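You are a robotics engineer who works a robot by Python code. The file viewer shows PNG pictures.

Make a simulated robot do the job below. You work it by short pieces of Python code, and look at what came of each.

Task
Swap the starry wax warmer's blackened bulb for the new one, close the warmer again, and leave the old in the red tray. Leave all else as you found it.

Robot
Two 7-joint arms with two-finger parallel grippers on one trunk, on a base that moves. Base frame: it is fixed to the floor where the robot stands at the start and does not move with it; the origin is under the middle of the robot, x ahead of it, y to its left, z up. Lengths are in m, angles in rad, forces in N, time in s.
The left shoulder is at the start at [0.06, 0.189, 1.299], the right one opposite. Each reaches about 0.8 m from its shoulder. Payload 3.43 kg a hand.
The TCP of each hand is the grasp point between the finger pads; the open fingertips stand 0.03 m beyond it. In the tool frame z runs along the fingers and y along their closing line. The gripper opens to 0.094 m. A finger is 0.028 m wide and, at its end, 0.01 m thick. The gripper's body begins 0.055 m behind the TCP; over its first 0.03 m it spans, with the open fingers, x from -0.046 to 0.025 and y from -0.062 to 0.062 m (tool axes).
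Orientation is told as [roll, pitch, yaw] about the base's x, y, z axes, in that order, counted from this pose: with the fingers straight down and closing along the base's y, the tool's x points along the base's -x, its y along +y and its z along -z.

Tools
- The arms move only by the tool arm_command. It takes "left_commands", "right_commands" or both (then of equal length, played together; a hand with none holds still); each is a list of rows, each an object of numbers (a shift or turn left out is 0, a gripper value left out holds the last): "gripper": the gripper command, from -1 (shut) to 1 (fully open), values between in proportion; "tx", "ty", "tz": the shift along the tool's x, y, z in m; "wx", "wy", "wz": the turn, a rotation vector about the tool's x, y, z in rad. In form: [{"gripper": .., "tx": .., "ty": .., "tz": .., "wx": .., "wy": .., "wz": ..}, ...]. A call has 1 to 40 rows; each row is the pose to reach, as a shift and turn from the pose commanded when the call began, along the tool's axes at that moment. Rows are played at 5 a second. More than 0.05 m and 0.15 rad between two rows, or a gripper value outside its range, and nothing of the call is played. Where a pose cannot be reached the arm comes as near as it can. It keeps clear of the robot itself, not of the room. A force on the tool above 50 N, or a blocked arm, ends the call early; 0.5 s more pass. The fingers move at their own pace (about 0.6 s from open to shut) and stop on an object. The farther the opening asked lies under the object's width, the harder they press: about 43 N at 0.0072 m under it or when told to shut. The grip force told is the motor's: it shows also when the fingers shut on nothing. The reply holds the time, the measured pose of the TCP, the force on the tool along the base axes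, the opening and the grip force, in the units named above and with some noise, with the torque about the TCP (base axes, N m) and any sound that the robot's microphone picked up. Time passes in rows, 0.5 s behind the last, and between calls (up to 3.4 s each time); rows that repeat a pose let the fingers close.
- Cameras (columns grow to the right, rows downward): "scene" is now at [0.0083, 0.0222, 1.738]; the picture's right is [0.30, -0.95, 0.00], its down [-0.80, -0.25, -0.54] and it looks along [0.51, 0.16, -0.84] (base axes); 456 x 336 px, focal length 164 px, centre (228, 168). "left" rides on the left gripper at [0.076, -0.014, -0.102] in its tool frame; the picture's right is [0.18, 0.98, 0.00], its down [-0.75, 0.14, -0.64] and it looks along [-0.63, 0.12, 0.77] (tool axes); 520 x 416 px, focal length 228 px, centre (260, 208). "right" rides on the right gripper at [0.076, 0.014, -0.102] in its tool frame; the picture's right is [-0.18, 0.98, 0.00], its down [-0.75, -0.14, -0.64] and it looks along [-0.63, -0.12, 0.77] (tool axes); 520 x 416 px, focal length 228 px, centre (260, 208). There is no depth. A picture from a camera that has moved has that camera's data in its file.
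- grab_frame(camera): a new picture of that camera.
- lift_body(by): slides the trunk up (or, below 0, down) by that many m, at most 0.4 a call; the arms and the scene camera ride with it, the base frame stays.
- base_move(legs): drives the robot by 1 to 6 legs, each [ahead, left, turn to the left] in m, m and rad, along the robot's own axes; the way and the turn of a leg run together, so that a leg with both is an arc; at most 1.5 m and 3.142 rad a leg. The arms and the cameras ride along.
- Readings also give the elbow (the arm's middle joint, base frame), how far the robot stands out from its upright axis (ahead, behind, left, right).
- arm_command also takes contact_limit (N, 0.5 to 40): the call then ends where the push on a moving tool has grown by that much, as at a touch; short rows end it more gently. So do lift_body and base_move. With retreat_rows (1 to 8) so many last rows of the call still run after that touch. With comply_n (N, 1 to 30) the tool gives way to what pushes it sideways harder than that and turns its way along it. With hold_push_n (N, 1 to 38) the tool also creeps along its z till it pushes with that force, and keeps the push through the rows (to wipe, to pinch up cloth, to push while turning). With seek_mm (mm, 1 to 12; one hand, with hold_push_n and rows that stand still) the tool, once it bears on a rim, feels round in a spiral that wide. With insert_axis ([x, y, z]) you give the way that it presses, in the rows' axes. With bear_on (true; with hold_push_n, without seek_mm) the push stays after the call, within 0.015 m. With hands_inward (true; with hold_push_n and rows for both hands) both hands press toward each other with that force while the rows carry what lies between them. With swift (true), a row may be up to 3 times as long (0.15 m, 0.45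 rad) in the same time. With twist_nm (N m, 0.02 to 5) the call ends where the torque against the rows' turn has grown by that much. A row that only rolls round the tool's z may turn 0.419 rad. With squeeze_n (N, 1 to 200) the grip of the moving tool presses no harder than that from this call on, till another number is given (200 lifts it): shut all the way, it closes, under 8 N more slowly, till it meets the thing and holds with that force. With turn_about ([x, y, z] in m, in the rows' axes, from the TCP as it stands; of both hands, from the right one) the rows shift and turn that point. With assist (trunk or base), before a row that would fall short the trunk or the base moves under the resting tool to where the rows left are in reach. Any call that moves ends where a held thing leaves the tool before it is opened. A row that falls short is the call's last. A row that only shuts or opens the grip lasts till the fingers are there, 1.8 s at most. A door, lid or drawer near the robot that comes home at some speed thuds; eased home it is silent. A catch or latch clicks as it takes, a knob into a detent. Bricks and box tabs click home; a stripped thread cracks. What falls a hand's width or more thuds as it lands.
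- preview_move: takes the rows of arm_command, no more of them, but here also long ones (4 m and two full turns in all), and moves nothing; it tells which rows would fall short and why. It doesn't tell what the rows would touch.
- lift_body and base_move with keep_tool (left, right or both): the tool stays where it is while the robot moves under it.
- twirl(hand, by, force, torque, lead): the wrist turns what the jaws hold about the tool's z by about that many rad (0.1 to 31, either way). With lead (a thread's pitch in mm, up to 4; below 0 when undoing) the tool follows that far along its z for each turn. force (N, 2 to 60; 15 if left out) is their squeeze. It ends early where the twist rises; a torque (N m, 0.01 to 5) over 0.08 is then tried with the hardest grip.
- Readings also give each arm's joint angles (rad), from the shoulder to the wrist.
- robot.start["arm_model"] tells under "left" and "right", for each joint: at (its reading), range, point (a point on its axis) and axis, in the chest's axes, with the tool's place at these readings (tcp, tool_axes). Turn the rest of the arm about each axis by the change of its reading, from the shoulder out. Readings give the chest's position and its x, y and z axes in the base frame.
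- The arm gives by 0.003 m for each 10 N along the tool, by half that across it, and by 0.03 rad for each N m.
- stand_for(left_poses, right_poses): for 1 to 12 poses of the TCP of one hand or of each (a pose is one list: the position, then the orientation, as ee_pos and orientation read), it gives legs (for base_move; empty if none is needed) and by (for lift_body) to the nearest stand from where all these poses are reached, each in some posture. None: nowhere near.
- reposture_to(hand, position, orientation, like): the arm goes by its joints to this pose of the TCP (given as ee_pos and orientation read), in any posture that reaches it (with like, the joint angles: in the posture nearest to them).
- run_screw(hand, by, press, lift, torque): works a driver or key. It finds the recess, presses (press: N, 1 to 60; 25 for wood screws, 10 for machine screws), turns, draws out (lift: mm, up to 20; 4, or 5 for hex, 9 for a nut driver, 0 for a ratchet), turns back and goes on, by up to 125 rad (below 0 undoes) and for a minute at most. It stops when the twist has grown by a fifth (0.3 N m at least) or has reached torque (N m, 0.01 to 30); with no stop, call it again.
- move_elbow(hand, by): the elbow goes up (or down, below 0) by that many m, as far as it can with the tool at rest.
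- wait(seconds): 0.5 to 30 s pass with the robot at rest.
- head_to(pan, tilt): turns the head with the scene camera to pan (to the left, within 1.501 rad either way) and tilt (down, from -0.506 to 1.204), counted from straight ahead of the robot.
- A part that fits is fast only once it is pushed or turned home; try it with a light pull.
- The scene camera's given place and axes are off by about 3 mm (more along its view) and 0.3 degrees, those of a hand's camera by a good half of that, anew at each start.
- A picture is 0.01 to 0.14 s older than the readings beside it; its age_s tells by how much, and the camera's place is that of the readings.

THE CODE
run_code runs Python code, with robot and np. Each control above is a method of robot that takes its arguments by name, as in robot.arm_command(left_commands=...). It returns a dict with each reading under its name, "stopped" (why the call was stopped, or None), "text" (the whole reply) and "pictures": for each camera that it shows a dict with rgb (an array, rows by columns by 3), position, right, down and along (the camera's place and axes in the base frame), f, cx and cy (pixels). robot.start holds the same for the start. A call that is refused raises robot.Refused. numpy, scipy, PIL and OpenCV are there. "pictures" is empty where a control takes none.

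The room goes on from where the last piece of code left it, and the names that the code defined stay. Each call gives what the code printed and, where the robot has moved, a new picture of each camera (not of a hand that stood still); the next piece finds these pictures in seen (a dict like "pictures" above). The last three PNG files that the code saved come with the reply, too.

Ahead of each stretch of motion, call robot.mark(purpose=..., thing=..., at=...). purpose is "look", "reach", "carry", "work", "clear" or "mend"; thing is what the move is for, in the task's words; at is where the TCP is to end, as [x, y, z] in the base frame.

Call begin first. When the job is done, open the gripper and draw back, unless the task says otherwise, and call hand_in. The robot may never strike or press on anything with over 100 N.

Request:
begin()

```text
The code runs in /workdir/runs/start0.
t: 0.0
left_ee_pos: [0.3394, 0.2363, 1.2059]
left_orientation: [0.001, 0.001, 0.001]
left_wrist_force: [-0.2, 0.6, -0.2]
left_wrist_torque: [-0.01, -0.02, 0.0]
left_finger_gap: 0.0941
left_finger_force: 0.1
left_joint angles: [0.168, 0.152, 0.047, 2.281, 0.0, 0.661, -0.168]
left_elbow: [0.1504, 0.203, 1.6014]
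right_ee_pos: [0.3505, -0.0141, 1.1375]
right_orientation: [-0.002, 0.002, 0.0]
right_wrist_force: [0.1, -0.9, -0.2]
right_wrist_torque: [0.03, -0.02, 0.02]
right_finger_gap: 0.0938
right_finger_force: 0.0
right_joint angles: [-0.541, 0.302, 0.325, 1.976, 0.0, 0.538, 0.541]
right_elbow: [0.2032, -0.1025, 1.5583]
trunk travel left (down, up): [-0.871, 0.119]
robot x, y, heading: [0.0003, 0.001, 0.001]
stands out: [0.404, 0.23, 0.299, 0.278]
chest position: [0.0005, 0.0007, 1.2983]
chest axes: [[1.0, 0.0, -0.0011], [0.0, 1.0, -0.0006], [0.0011, 0.0006, 1.0]]
head pan, tilt: [0.307, 1.0]
at 0 s; pictures: scene, right, left
```

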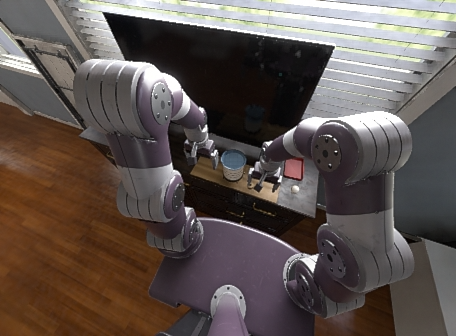

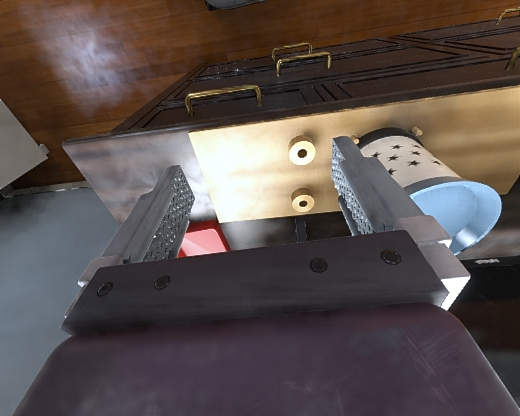

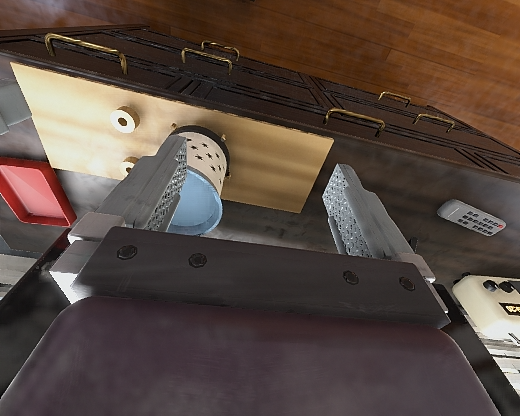

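```python
from PIL import Image
import cv2
S=robot.start
print(S.keys())
for k,p in S['pictures'].items():
    print(k,{a:b for a,b in p.items() if a!='rgb'})
def crop(p,box,s,name):
    im=Image.fromarray(np.asarray(p['rgb']).astype('uint8')).crop(box)
    im=im.resize((int(im.width*s),int(im.height*s)),Image.BICUBIC); im.save(name)
P=S['pictures']
crop(P['scene'],(170,120,330,230),7,'a.png')
crop(P['right'],(260,100,520,280),4,'b.png')
crop(P['left'],(80,80,280,250),5,'c.png')
print(S['arm_model'])
```

```text
dict_keys(['stopped', 'text', 't', 'left_ee_pos', 'left_orientation', 'left_wrist_force', 'left_wrist_torque', 'left_finger_gap', 'left_finger_force', 'left_joint angles', 'left_elbow', 'right_ee_pos', 'right_orientation', 'right_wrist_force', 'right_wrist_torque', 'right_finger_gap', 'right_finger_force', 'right_joint angles', 'right_elbow', 'trunk travel left (down, up)', 'robot x, y, heading', 'stands out', 'chest position', 'chest axes', 'head pan, tilt', 'pictures', 'arm_model'])
scene {'position': array([0.0083, 0.0222, 1.738 ]), 'right': array([ 3.024e-01, -9.532e-01,  3.000e-04]), 'down': array([-0.8023, -0.2547, -0.5399]), 'along': array([ 0.5147,  0.1631, -0.8417]), 'f': 164.3, 'cx': 228.0, 'cy': 168.0, 'age_s': 0.032}
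right {'position': array([2.7250e-01, 2.0000e-04, 1.2399e+00]), 'right': array([ 0.1838,  0.9829, -0.0017]), 'down': array([ 0.7534, -0.1398,  0.6426]), 'along': array([ 0.6314, -0.1195, -0.7662]), 'f': 227.6, 'cx': 260.0, 'cy': 208.0, 'age_s': 0.028}
left {'position': array([0.2652, 0.2232, 1.3076]), 'right': array([-1.844e-01,  9.828e-01, -2.000e-04]), 'down': array([0.7537, 0.1416, 0.6418]), 'along': array([ 0.6308,  0.1182, -0.7669]), 'f': 227.6, 'cx': 260.0, 'cy': 208.0, 'age_s': 0.033}
{'left': {'at': [0.16738, 0.15132, 0.04712, 2.28149, 0.0, 0.66148, -0.16738], 'range': [[-2.25147, 2.25147], [-0.31416, 2.70526], [-0.45379, 1.65806], [0.03491, 2.56563], [-2.86234, 2.86234], [-2.00713, 0.95993], [-3.00197, 3.00197]], 'point': [[0.0587, 0.1881, -0.0994], [0.0586, 0.188, 0.0006], [0.0821, 0.1919, 0.1576], [0.1463, 0.2027, 0.3064], [0.2257, 0.2161, 0.2595], [0.3373, 0.2351, 0.1146], [0.3374, 0.2351, 0.0446]], 'axis': [[-0.0011, -0.0006, 1.0], [-0.1666, 0.986, 0.0004], [-0.1666, 0.986, 0.0004], [-0.1666, 0.986, 0.0004], [-0.6066, -0.1028, 0.7883], [-0.1666, 0.986, 0.0004], [-0.0012, -0.0006, 1.0]], 'slides': [False, False, False, False, False, False, False], 'tcp': [0.3376, 0.2352, -0.0904], 'tool_axes': [[-1.0, 0.0001, -0.0012], [0.0001, 1.0, 0.0006], [0.0012, 0.0006, -1.0]]}, 'right': {'at': [-0.54158, 0.30247, 0.32515, 1.97606, 0.0, 0.53791, 0.54158], 'range': [[-2.25147, 2.25147], [-0.31416, 2.70526], [-0.45379, 1.65806], [0.03491, 2.56563], [-2.86234, 2.86234], [-2.00713, 0.95993], [-3.00197, 3.00197]], 'point': [[0.0587, -0.1896, -0.0997], [0.0586, -0.1896, 0.0003], [0.099, -0.1654, 0.152], [0.2028, -0.1029, 0.2602], [0.2664, -0.0646, 0.2038], [0.3473, -0.016, 0.0459], [0.3474, -0.0159, -0.0241]], 'axis': [[0.0011, 0.0006, -1.0], [-0.5155, 0.8569, 0.0], [-0.5155,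 0.8569, 0.0], [-0.5155, 0.8569, 0.0], [0.4399, 0.2646, -0.8582], [-0.5155, 0.8569, 0.0], [0.0011, 0.0006, -1.0]], 'slides': [False, False, False, False, False, False, False], 'tcp': [0.3475, -0.0158, -0.1591], 'tool_axes': [[-1.0, 0.0, -0.0011], [0.0, 1.0, 0.0006], [0.0011, 0.0006, -1.0]]}}
at 0 s; pictures: a.png, b.png, c.png
```

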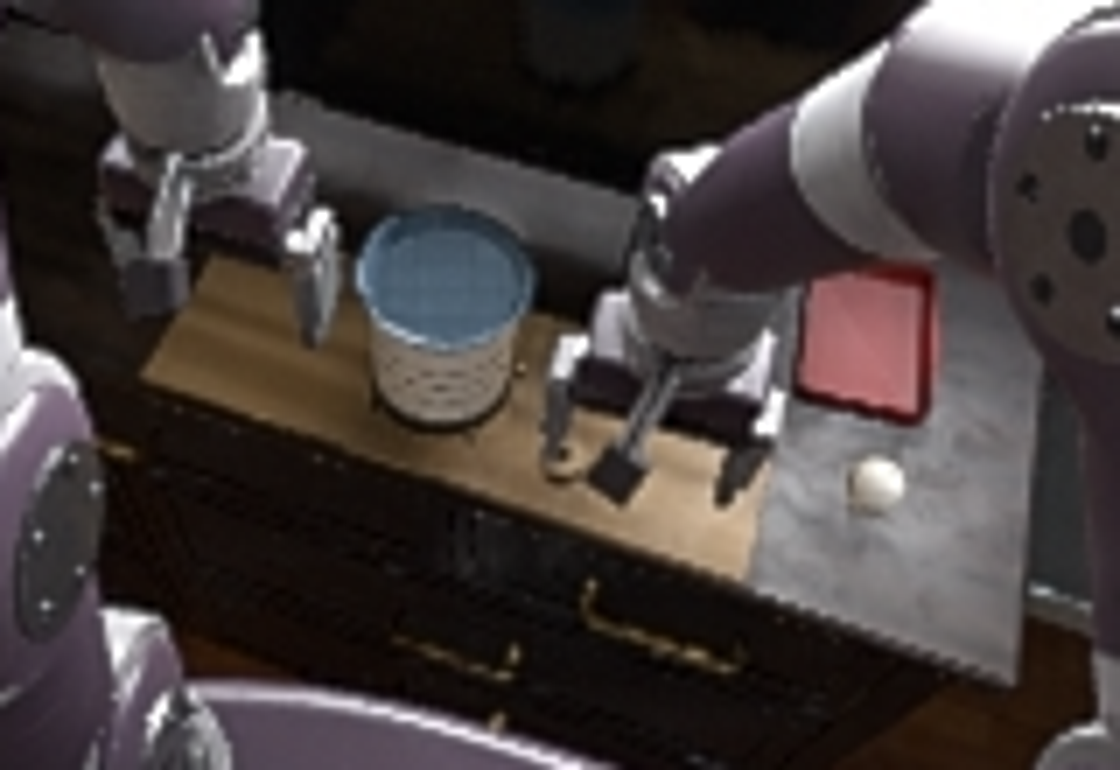

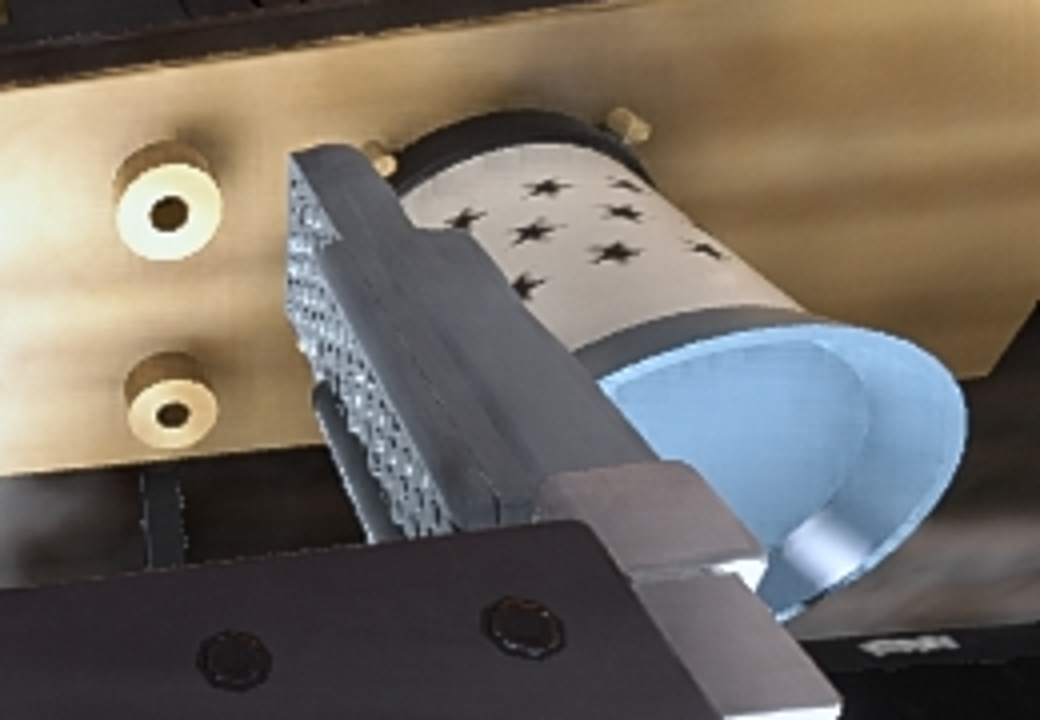

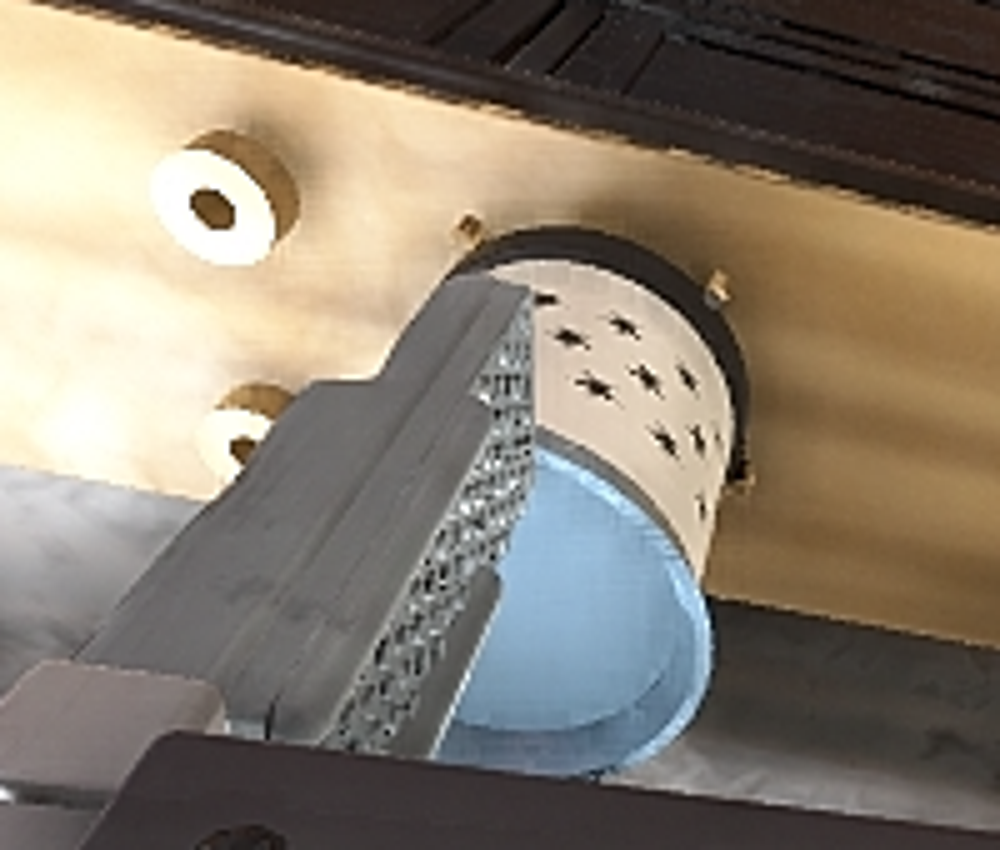

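```python
def avg(cam,n=6):
    ims=[];ps=[]
    for i in range(n):
        r=robot.grab_frame(camera=cam); p=r['pictures'][cam]; ims.append(np.asarray(p['rgb']).astype(float)); ps.append(p)
    q=dict(p); q['rgb']=np.mean(ims,0)
    for k in ['position','right','down','along']: q[k]=np.mean([x[k] for x in ps],0)
    return q
def ray(p,u,v):
    d=np.array(p['along'])+np.array(p['right'])*(u-p['cx'])/p['f']+np.array(p['down'])*(v-p['cy'])/p['f']
    return np.array(p['position']),d/np.linalg.norm(d)
def onz(p,u,v,z):
    o,d=ray(p,u,v); return o+d*(z-o[2])/d[2]
def tri(obs):
    A=np.zeros((3,3));b=np.zeros(3)
    rs=[ray(*o) for o in obs]
    for o,d in rs:
        M=np.eye(3)-np.outer(d,d);A+=M;b+=M@o
    x=np.linalg.solve(A,b)
    return x.round(4),[round(float(np.linalg.norm(np.cross(x-o,d))),4) for o,d in rs]
def proj(p,X):
    d=np.asarray(X)-p['position']; z=d@p['along']
    return np.stack([p['cx']+p['f']*(d@p['right'])/z,p['cy']+p['f']*(d@p['down'])/z],-1)
P0={c:avg(c) for c in ['scene','left','right']}
s,l,r=P0['scene'],P0['left'],P0['right']
print('ring1',tri([(r,260+169/4,100+213/4),(l,80+212/5,80+208/5),(s,170+562/7,120+458/7)]))
print('ring2',tri([(r,260+172/4,100+414/4),(l,80+245/5,80+449/5)]))
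print('peg',tri([(r,260+636/4,100+130/4),(l,80+718/5,80+293/5)]))
print('board corner',tri([(r,189,132.5),(l,11,63),(s,170+748/7,120+583/7)]))
crop(s,(270,150,330,210),14,'a.png')
crop(r,(0,0,520,416),2.2,'b.png')
crop(l,(0,0,520,416),2.2,'c.png')
```

```text
ring1 (array([0.4298, 0.03  , 0.9386]), [0.0019, 0.0018, 0.0032])
ring2 (array([0.5202, 0.0265, 0.943 ]), [0.0004, 0.0004])
peg (array([0.4317, 0.1914, 0.9344]), [0.0003, 0.0003])
board corner (array([ 0.3822, -0.1284,  0.9115]), [0.0014, 0.0017, 0.0009])
at 0 s; pictures: a.png, b.png, c.png
```

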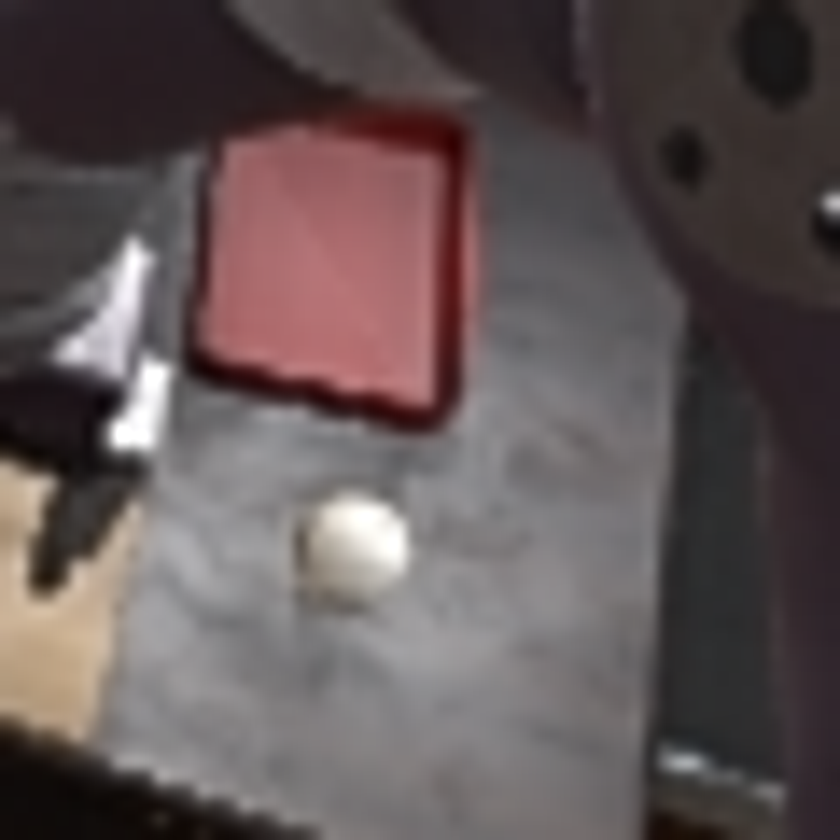

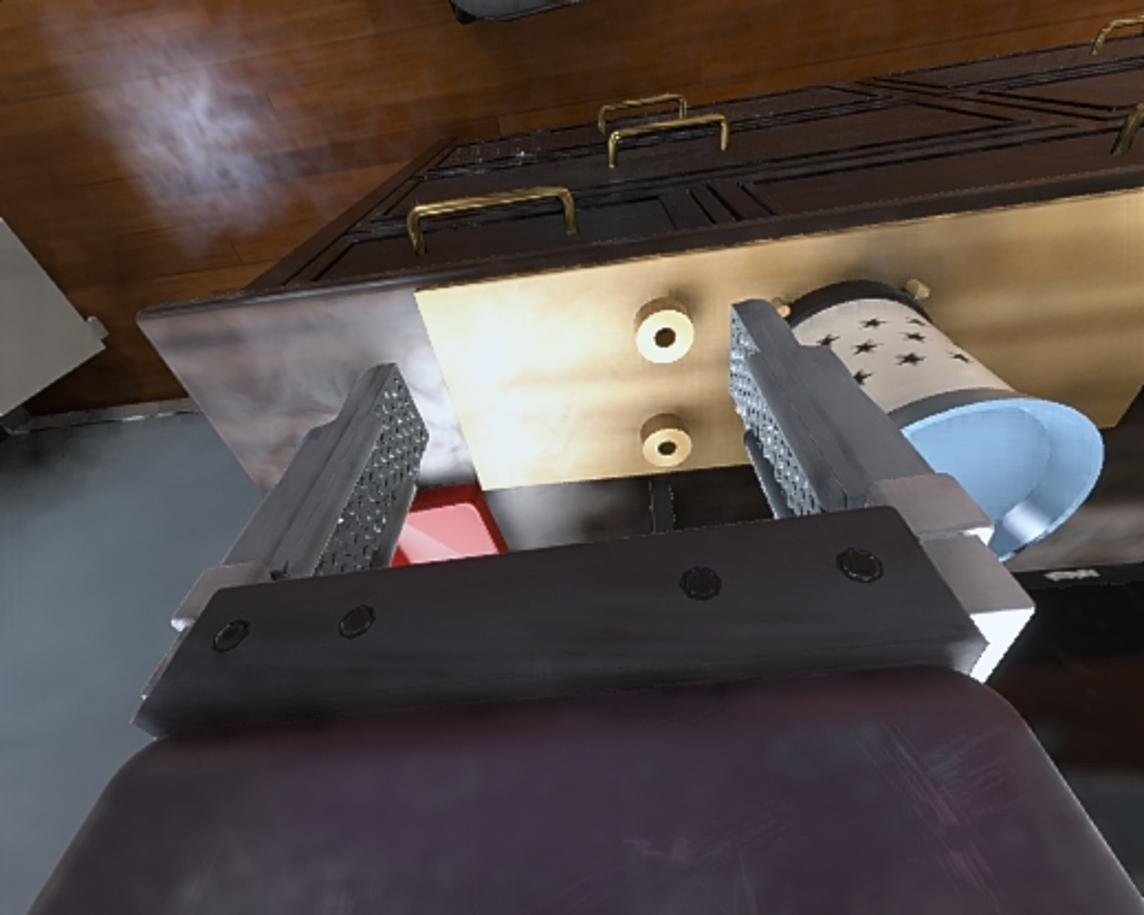

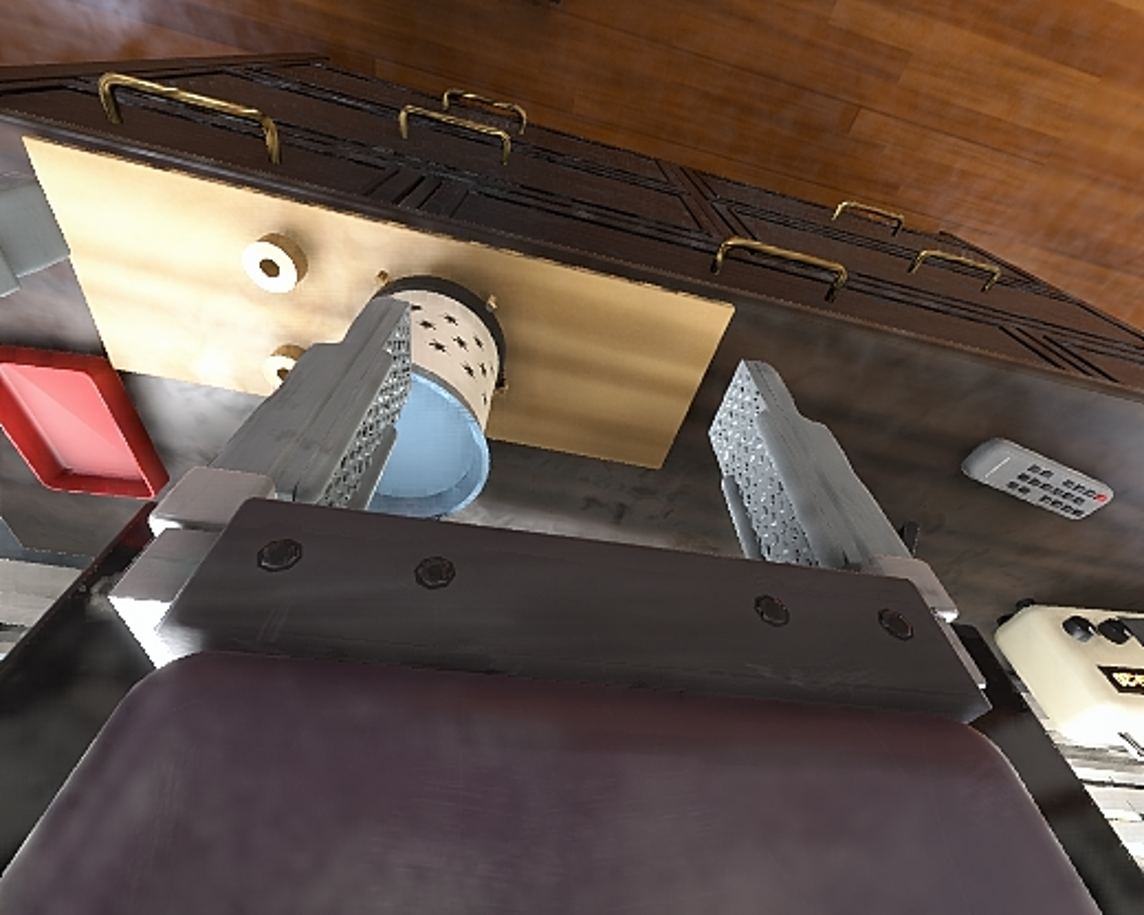

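```python
from scipy.optimize import least_squares
from PIL import ImageDraw
def fitcircle(obs,x0,fixz=None):
    def res(x):
        out=[]
        for p,pts in obs:
            for (u,v) in pts:
                z=x[2] if fixz is None else fixz
                th=np.linspace(0,2*np.pi,1441)
                C=np.stack([x[0]+x[3]*np.cos(th),x[1]+x[3]*np.sin(th),np.full_like(th,z)],1)
                uv=proj(p,C); d=np.linalg.norm(uv-[u,v],axis=1); i=min(d.argmin(),1439)
                t=uv[i+1]-uv[i]; t/=np.linalg.norm(t); e=np.array([u,v])-uv[i]
                out.append(t[0]*e[1]-t[1]*e[0])
        return np.array(out)
    o=least_squares(res,x0,diff_step=1e-4,x_scale=0.01); return o.x.round(4),np.abs(o.fun).max().round(2)
def circ(c,r,n=90):
    th=np.linspace(0,2*np.pi,n); return np.stack([c[0]+r*np.cos(th),c[1]+r*np.sin(th),np.full(n,c[2])],1)
def view(p,box,sc,name,curves=(),grid=0,gamma=1):
    a=np.clip(np.asarray(p['rgb']),0,255); a=255*(a/255)**gamma
    im=Image.fromarray(a.astype('uint8')).crop(box); im=im.resize((int(im.width*sc),int(im.height*sc)),Image.BICUBIC)
    d=ImageDraw.Draw(im)
    for i,C in enumerate(curves):
        uv=(proj(p,np.atleast_2d(C))-box[:2])*sc
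        col=['red','lime','cyan','magenta','yellow','orange'][i%6]
        for u,v in uv: d.ellipse([u-1,v-1,u+1,v+1],fill=col)
    if grid:
        for u in range((box[0]//grid+1)*grid,box[2],grid):
            d.line([((u-box[0])*sc,0),((u-box[0])*sc,8)],fill='yellow'); d.text(((u-box[0])*sc+2,8),str(u),fill='yellow')
        for v in range((box[1]//grid+1)*grid,box[3],grid):
            d.line([(0,(v-box[1])*sc),(8,(v-box[1])*sc)],fill='yellow'); d.text((10,(v-box[1])*sc-4),str(v),fill='yellow')
    im.save(name)
R_=lambda L:[(260+a/4,100+b/4) for a,b in L]
L_=lambda L:[(80+a/5,80+b/5) for a,b in L]
S_=lambda L:[(170+a/7,120+b/7) for a,b in L]
dish=fitcircle([(r,R_([(603,378),(700,338),(800,323),(900,338),(950,375),(967,425),(945,495),(880,565),(800,610)])),(l,L_([(540,447),(620,490),(690,570),(712,650),(690,720),(640,763)])),(s,S_([(357,275),(445,205),(535,280),(445,352),(380,325),(510,330)]))],[0.47,0.15,1.07,0.06])
print(dish)
sb=fitcircle([(r,R_([(405,197),(470,160),(540,143),(600,153),(635,175)])),(l,L_([(490,268),(560,260),(640,290),(700,355),(732,430)]))],[0.47,0.15,0.94,0.05]);print(sb)
bb=fitcircle([(r,R_([(405,152),(470,120),(530,110),(590,120)])),(l,L_([(470,252),(560,226),(640,245),(700,295),(748,400)]))],[0.47,0.15,0.92,0.05]);print(bb)
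fl=fitcircle([(r,R_([(820,345),(860,385),(865,430),(840,475),(790,520)])),(l,L_([(470,725),(540,732),(610,720),(660,680),(680,620)]))],[0.47,0.15,1.05,0.04]);print(fl)
cs=[circ(c[0][:3],c[0][3]) for c in (dish,sb,bb,fl)]
view(r,(330,110,520,270),6,'a.png',cs,10);view(l,(140,110,260,250),7,'b.png',cs,10);view(s,(210,140,260,190),18,'c.png',cs,5)
print('bulb',[onz(s,295.2,189,z) for z in (0.93,0.96,0.99)])
```

```text
(array([0.4789, 0.1447, 1.0694, 0.0649]), np.float64(0.93))
(array([0.4794, 0.1445, 0.9503, 0.0566]), np.float64(1.41))
(array([0.477 , 0.147 , 0.9303, 0.058 ]), np.float64(1.07))
(array([0.4806, 0.1453, 1.0519, 0.0543]), np.float64(1.49))
bulb [array([ 0.48377162, -0.20790626,  0.93      ]), array([ 0.46611797, -0.19936271,  0.96      ]), array([ 0.44846432, -0.19081916,  0.99      ])]
at 0 s; pictures: a.png, b.png, c.png
```

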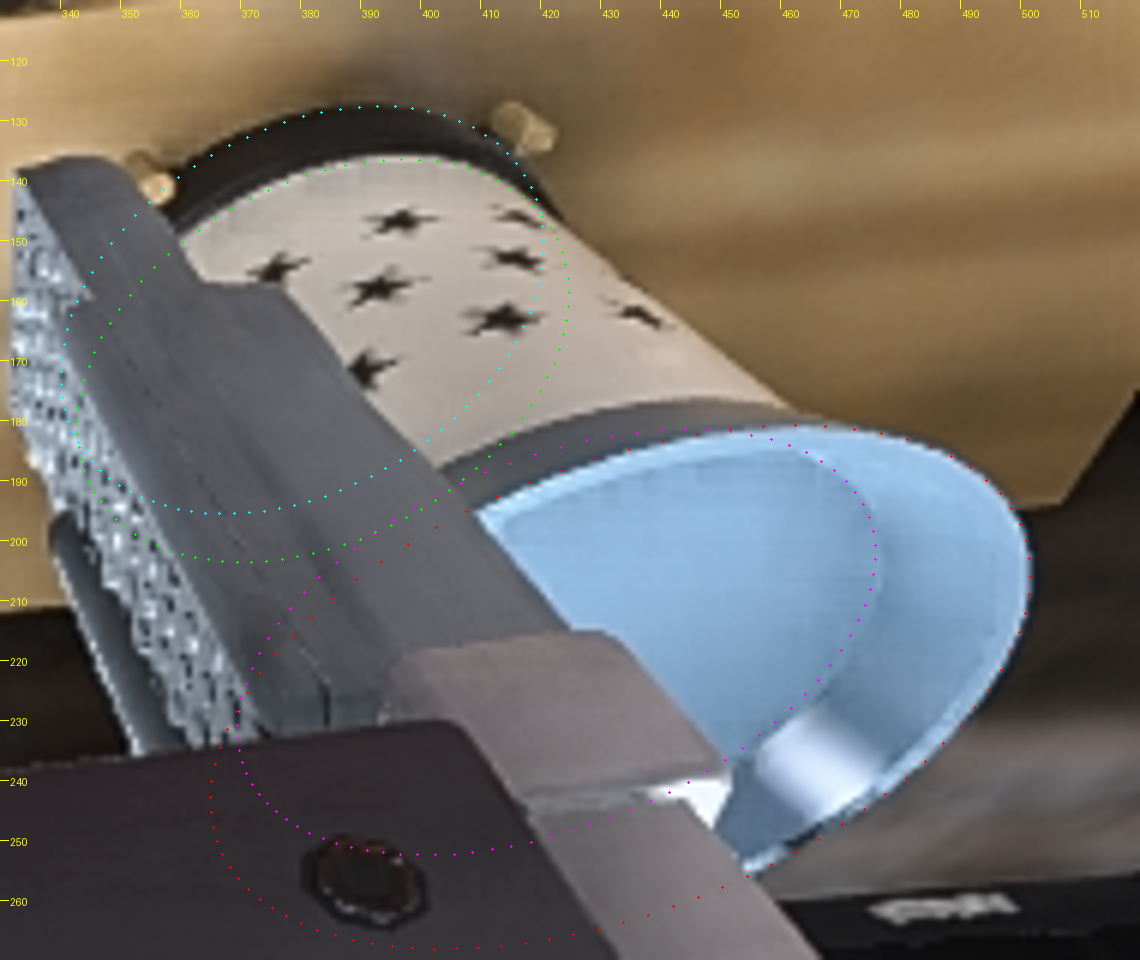

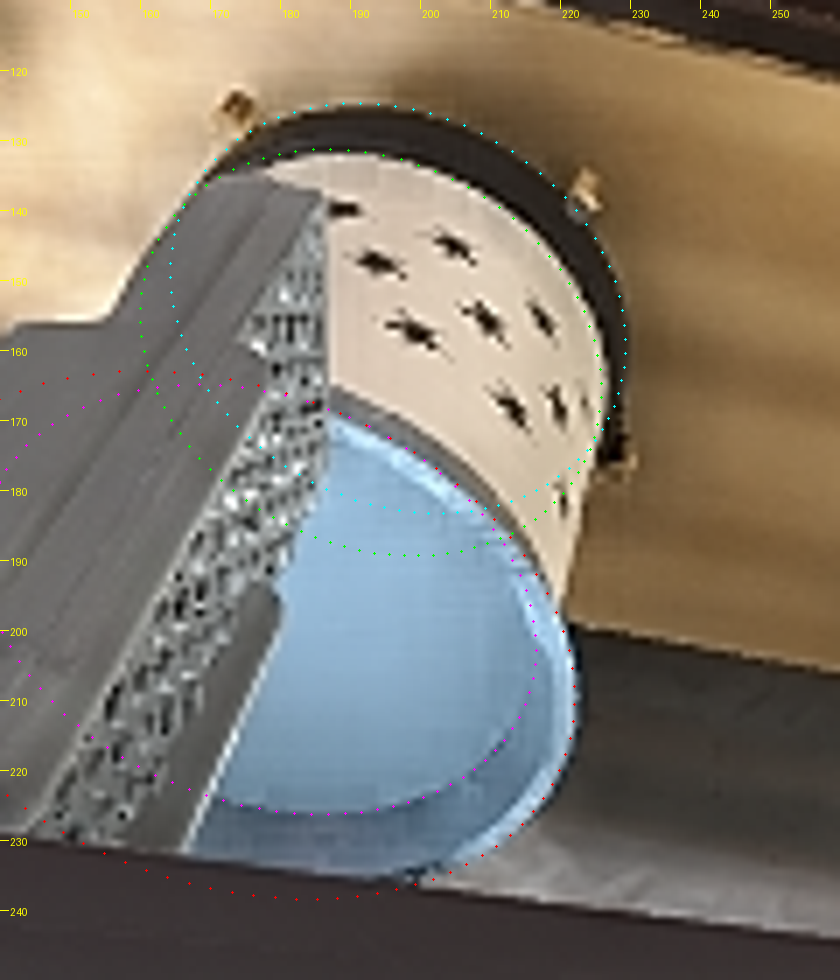

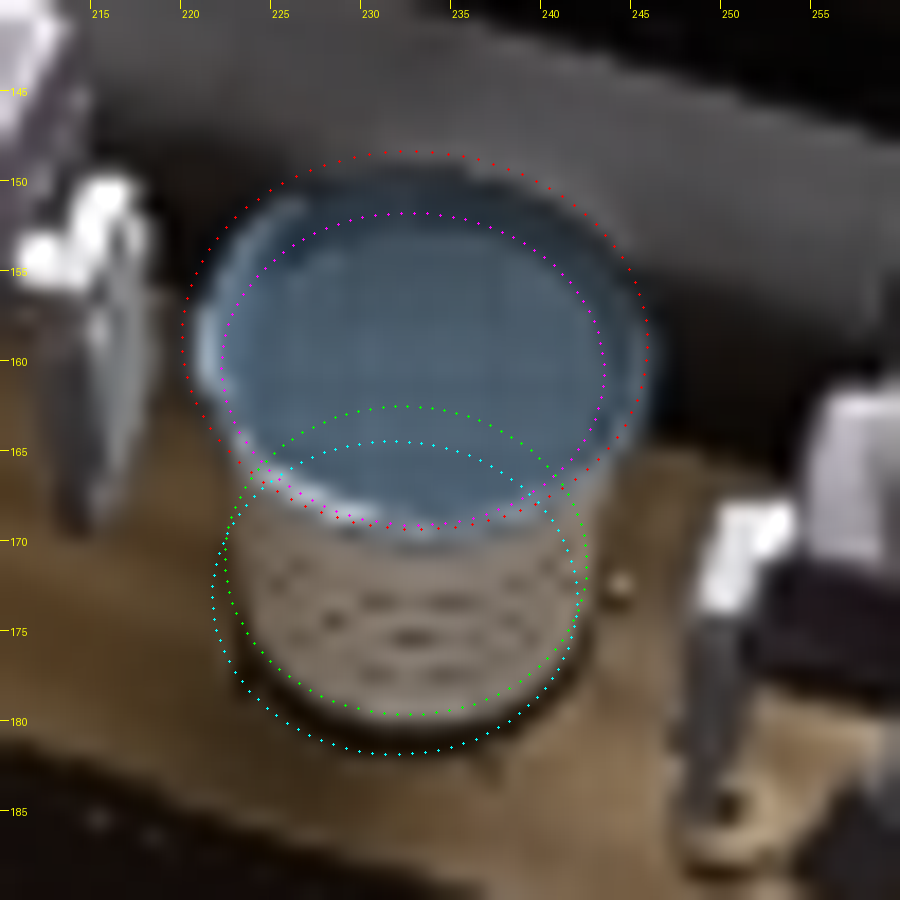

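```python
j=fitcircle([(r,[(403,188),(420,181.5),(433,178),(445,176.5),(460,177.5)]),(l,[(187,164.5),(200,171),(210,180),(217,191)])],[0.479,0.145,1.045,0.056]);print(j)
for z in (1.035,1.04,1.045,1.05,1.055):
    print(z,[round(np.linalg.norm(onz(r,u,v,z)[:2]-[0.479,0.145]),4) for u,v in [(403,188),(420,181.5),(445,176.5),(460,177.5)]],[round(np.linalg.norm(onz(l,u,v,z)[:2]-[0.479,0.145]),4) for u,v in [(187,164.5),(200,171),(210,180),(217,191)]])
print('board',[onz(l,u/2.2,v/2.2,0.918).round(3) for u,v in [(24,138),(735,306),(661,468),(115,369)]],[onz(r,u/2.2,v/2.2,0.918).round(3) for u,v in [(416,292),(483,490)]])
print('tv',[onz(s,u,v,z).round(3) for u,v in [(208.6,133.6),(261.4,147.9)] for z in (0.915,0.97)])
print('tray',[onz(s,270+u/14,150+v/14,0.935).round(3) for u,v in [(185,365),(455,425),(480,105),(210,110)]])
from scipy.spatial.transform import Rotation as Rot, Slerp
from scipy.interpolate import CubicSpline, PchipInterpolator
R0=np.diag([-1.,1,-1])
def Rof(o): return Rot.from_euler('xyz',o).as_matrix()@R0
last=dict(robot.start)
cmd={h:[np.array(last[h+'_ee_pos'],float),Rof(last[h+'_orientation']),1.0] for h in ('left','right')}
def gv(gap): return float(np.clip(gap/0.094*2-1,-1,1))
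def row(h,p,R,g=None):
    p0,Rc,_=cmd[h]; t=Rc.T@(np.asarray(p)-p0); w=Rot.from_matrix(Rc.T@R).as_rotvec()
    d=dict(tx=t[0],ty=t[1],tz=t[2],wx=w[0],wy=w[1],wz=w[2]); d={k:float(v) for k,v in d.items()}
    if g is not None: d['gripper']=float(np.clip(g,-1,1))
    return d
def plan(h,pts,ori=None,g=None,step=0.03,astep=0.1,n=None,rnd=0.025):
    p0,Rc,g0=cmd[h]; R1=Rc if ori is None else Rof(ori)
    W=[p0]+[np.asarray(p,float) for p in pts]
    D=[W[0]]
    for i in range(1,len(W)-1):
        a,b,c=W[i-1],W[i],W[i+1]; la,lc=np.linalg.norm(a-b),np.linalg.norm(c-b); k=min(rnd,la/2,lc/2)
        A=b+(a-b)*k/la; C=b+(c-b)*k/lc
        D+=[(1-t)**2*A+2*t*(1-t)*b+t*t*C for t in np.linspace(0,1,12)]
    D.append(W[-1]); D=np.array(D); sl=np.r_[0,np.cumsum(np.linalg.norm(np.diff(D,axis=0),axis=1)+1e-9)]
    rv=Rot.from_matrix(Rc.T@R1).as_rotvec()
    if n is None: n=max(2,int(np.ceil(1.3*max(sl[-1]/step,np.linalg.norm(rv)/astep))))
    rows=[]
    for i in range(1,n+1):
        t=i/n; u=0.4*t+0.6*(3*t*t-2*t**3)
        p=np.array([np.interp(u*sl[-1],sl,D[:,k]) for k in range(3)])
        rows.append(row(h,p,Rc@Rot.from_rotvec(rv*u).as_matrix(),None if g is None else g0+(g-g0)*min(1,t*1.5)))
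    return rows,[W[-1],R1,g0 if g is None else g]
def rep(o,hs=('left','right')):
    global last; last=o
    print('t',o.get('t'),'stopped:',o['stopped'])
    for h in hs: print(h,*[f"{k}={np.round(o[h+'_'+k],4).tolist()}" for k in ('ee_pos','orientation','wrist_force','wrist_torque','finger_gap','finger_force','joint angles') if h+'_'+k in o])
    for k in o:
        if k not in robot.start: print('  ',k,':',o[k])
def sync(h,o=None):
    o=o or last; cmd[h][0]=np.array(o[h+'_ee_pos'],float); cmd[h][1]=Rof(o[h+'_orientation'])
def go(h,pts,ori=None,g=None,step=0.03,astep=0.1,n=None,rnd=0.025,hold=0,**kw):
    rows,end=plan(h,pts,ori,g,step,astep,n,rnd); rows+= [rows[-1]]*hold
    o=robot.arm_command(**{h+'_commands':rows},**kw); cmd[h]=end; rep(o,(h,))
    if o['stopped']: sync(h,o)
    return o
a=0.33
print(Rof([-a,0,0]))
rows,_=plan('left',[[0.479,0.232,1.14]],[-a,0,0],gv(0.04)); print(robot.preview_move(left_commands=rows)['text'])
```

```text
(array([0.4784, 0.1445, 1.0537, 0.0592]), np.float64(0.27))
1.035 [np.float64(0.0413), np.float64(0.0428), np.float64(0.0499), np.float64(0.0557)] [np.float64(0.0475), np.float64(0.0478), np.float64(0.0494), np.float64(0.053)]
1.04 [np.float64(0.0463), np.float64(0.0471), np.float64(0.0519), np.float64(0.0559)] [np.float64(0.0507), np.float64(0.051), np.float64(0.0519), np.float64(0.0543)]
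1.045 [np.float64(0.0514), np.float64(0.0515), np.float64(0.0544), np.float64(0.0567)] [np.float64(0.054), np.float64(0.0542), np.float64(0.0545), np.float64(0.0558)]
1.05 [np.float64(0.0565), np.float64(0.0561), np.float64(0.0574), np.float64(0.0582)] [np.float64(0.0573), np.float64(0.0574), np.float64(0.0572), np.float64(0.0576)]
1.055 [np.float64(0.0616), np.float64(0.0609), np.float64(0.0608), np.float64(0.0602)] [np.float64(0.0606), np.float64(0.0607), np.float64(0.06), np.float64(0.0595)]
board [array([ 0.382, -0.124,  0.918]), array([0.404, 0.383, 0.918]), array([0.582, 0.376, 0.918]), array([ 0.56 , -0.133,  0.918])] [array([ 0.379, -0.125,  0.918]), array([ 0.56 , -0.135,  0.918])]
tv [array([0.739, 0.394, 0.915]), array([0.69 , 0.369, 0.97 ]), array([0.724, 0.023, 0.915]), array([0.676, 0.023, 0.97 ])]
tray [array([ 0.542, -0.135,  0.935]), array([ 0.547, -0.24 ,  0.935]), array([ 0.711, -0.24 ,  0.935]), array([ 0.673, -0.129,  0.935])]
[[-1.          0.          0.        ]
 [ 0.          0.94604234 -0.32404303]
 [ 0.         -0.32404303 -0.94604234]]
every row is in reach
at 0 s; pictures: scene
```

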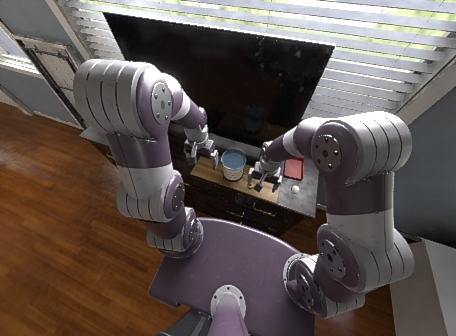

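```python
a=0.36
robot.mark(purpose='reach',thing="wax warmer's dish",at=[0.479,0.213,1.084])
o=go('left',[[0.45,0.243,1.175],[0.479,0.231,1.131]],[-a,0,0],gv(0.04),rnd=0.04)
print(o['text'])
l1=avg('left'); r1=avg('right')
view(l1,(0,0,520,416),2.2,'a.png',cs,20); view(r1,(260,100,520,300),4,'b.png',cs,20)
```

```text
t 2.7 stopped: None
left ee_pos=[0.4781, 0.2295, 1.1316] orientation=[-0.359, -0.001, -0.002] wrist_force=[-0.7, -0.7, 0.6] wrist_torque=[0.0, -0.01, -0.01] finger_gap=0.0401 finger_force=0.0 joint angles=[0.26, 0.688, 0.056, 1.724, 0.478, 0.827, -0.618]
   left joints allow a turn about the tool's z of : [2.269, -3.491]
t: 2.7
left_ee_pos: [0.4781, 0.2295, 1.1316]
left_orientation: [-0.359, -0.001, -0.002]
left_wrist_force: [-0.7, -0.7, 0.6]
left_wrist_torque: [0.0, -0.01, -0.01]
left_finger_gap: 0.0401
left_finger_force: 0.0
left_joint angles: [0.26, 0.688, 0.056, 1.724, 0.478, 0.827, -0.618]
left_elbow: [0.2878, 0.2482, 1.5133]
right_ee_pos: [0.3505, -0.0137, 1.1379]
right_orientation: [-0.003, 0.002, 0.0]
right_wrist_force: [-0.1, 0.1, -0.5]
right_wrist_torque: [-0.04, 0.0, 0.03]
right_finger_gap: 0.0938
right_finger_force: 0.0
right_joint angles: [-0.543, 0.302, 0.325, 1.976, 0.0, 0.539, 0.545]
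right_elbow: [0.2034, -0.0995, 1.5602]
left joints allow a turn about the tool's z of: [2.269, -3.491]
trunk travel left (down, up): [-0.871, 0.119]
robot x, y, heading: [0.0003, 0.001, 0.001]
stands out: [0.531, 0.23, 0.36, 0.278]
chest position: [0.0024, 0.0019, 1.2981]
chest axes: [[1.0, 0.0, -0.0017], [0.0, 1.0, -0.0008], [0.0017, 0.0008, 1.0]]
head pan, tilt: [0.307, 1.0]
at 3 s; pictures: scene, left, a.png, b.png
```

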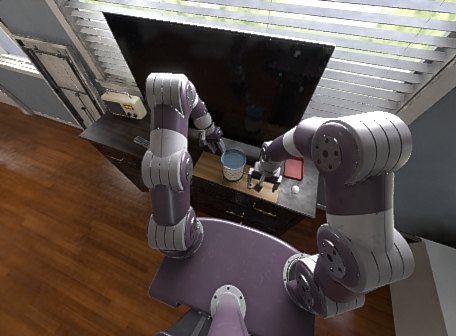

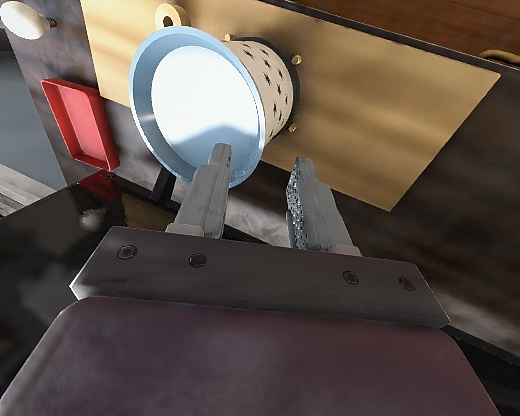

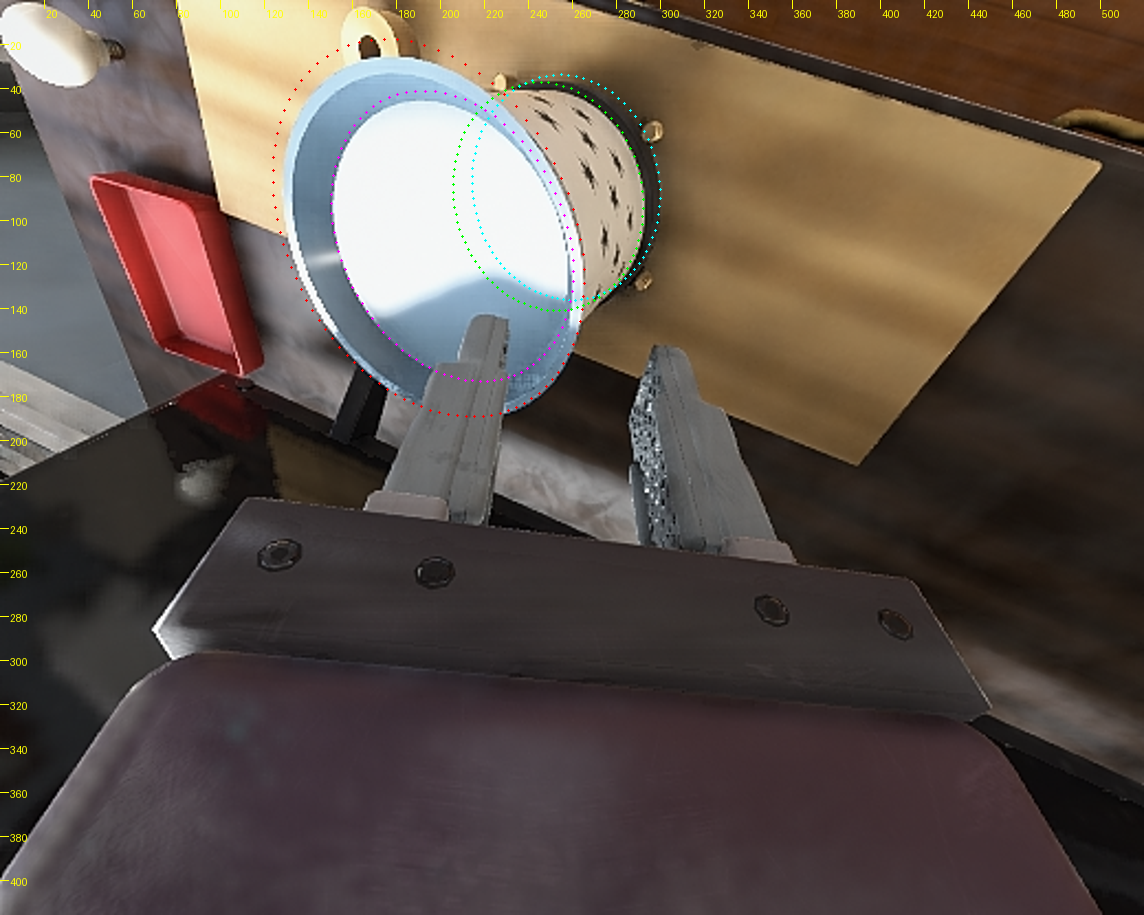

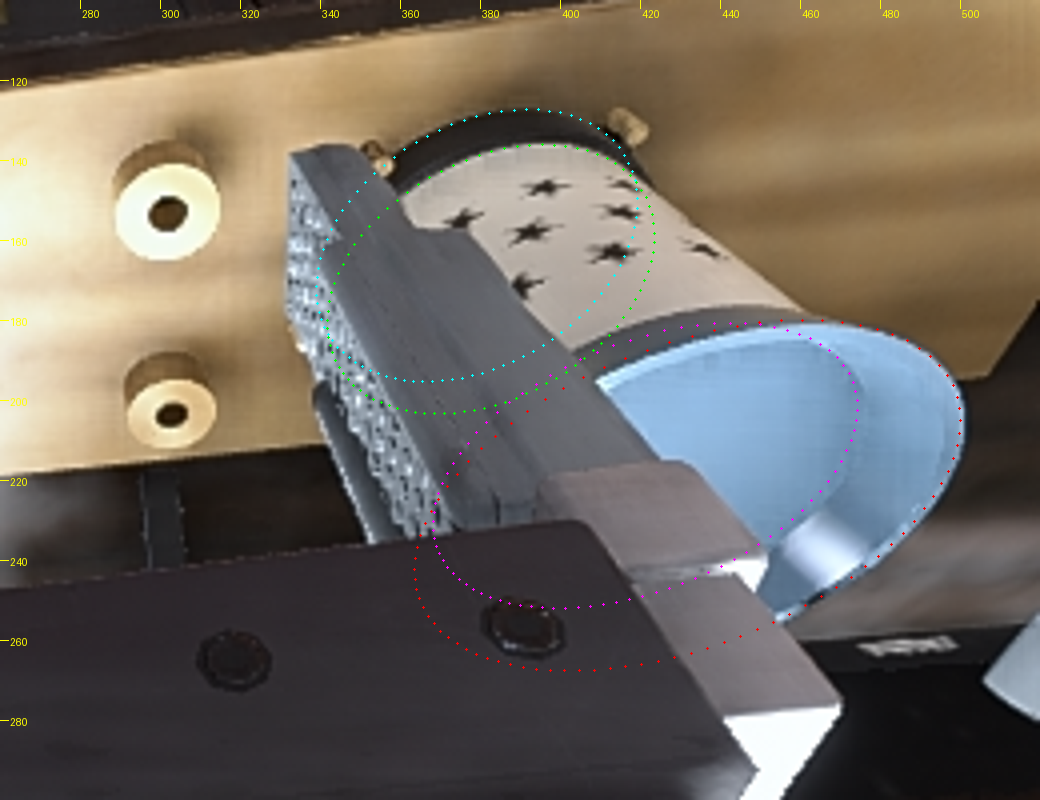

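```python
view(l1,(110,0,320,200),5,'a.png',(),10); view(l1,(0,0,80,60),12,'b.png',(),10,gamma=0.8)
s1=avg('scene',10); view(s1,(280,175,312,205),28,'c.png',(),5,gamma=0.8)
```

```text
at 3 s; pictures: a.png, b.png, c.png
```

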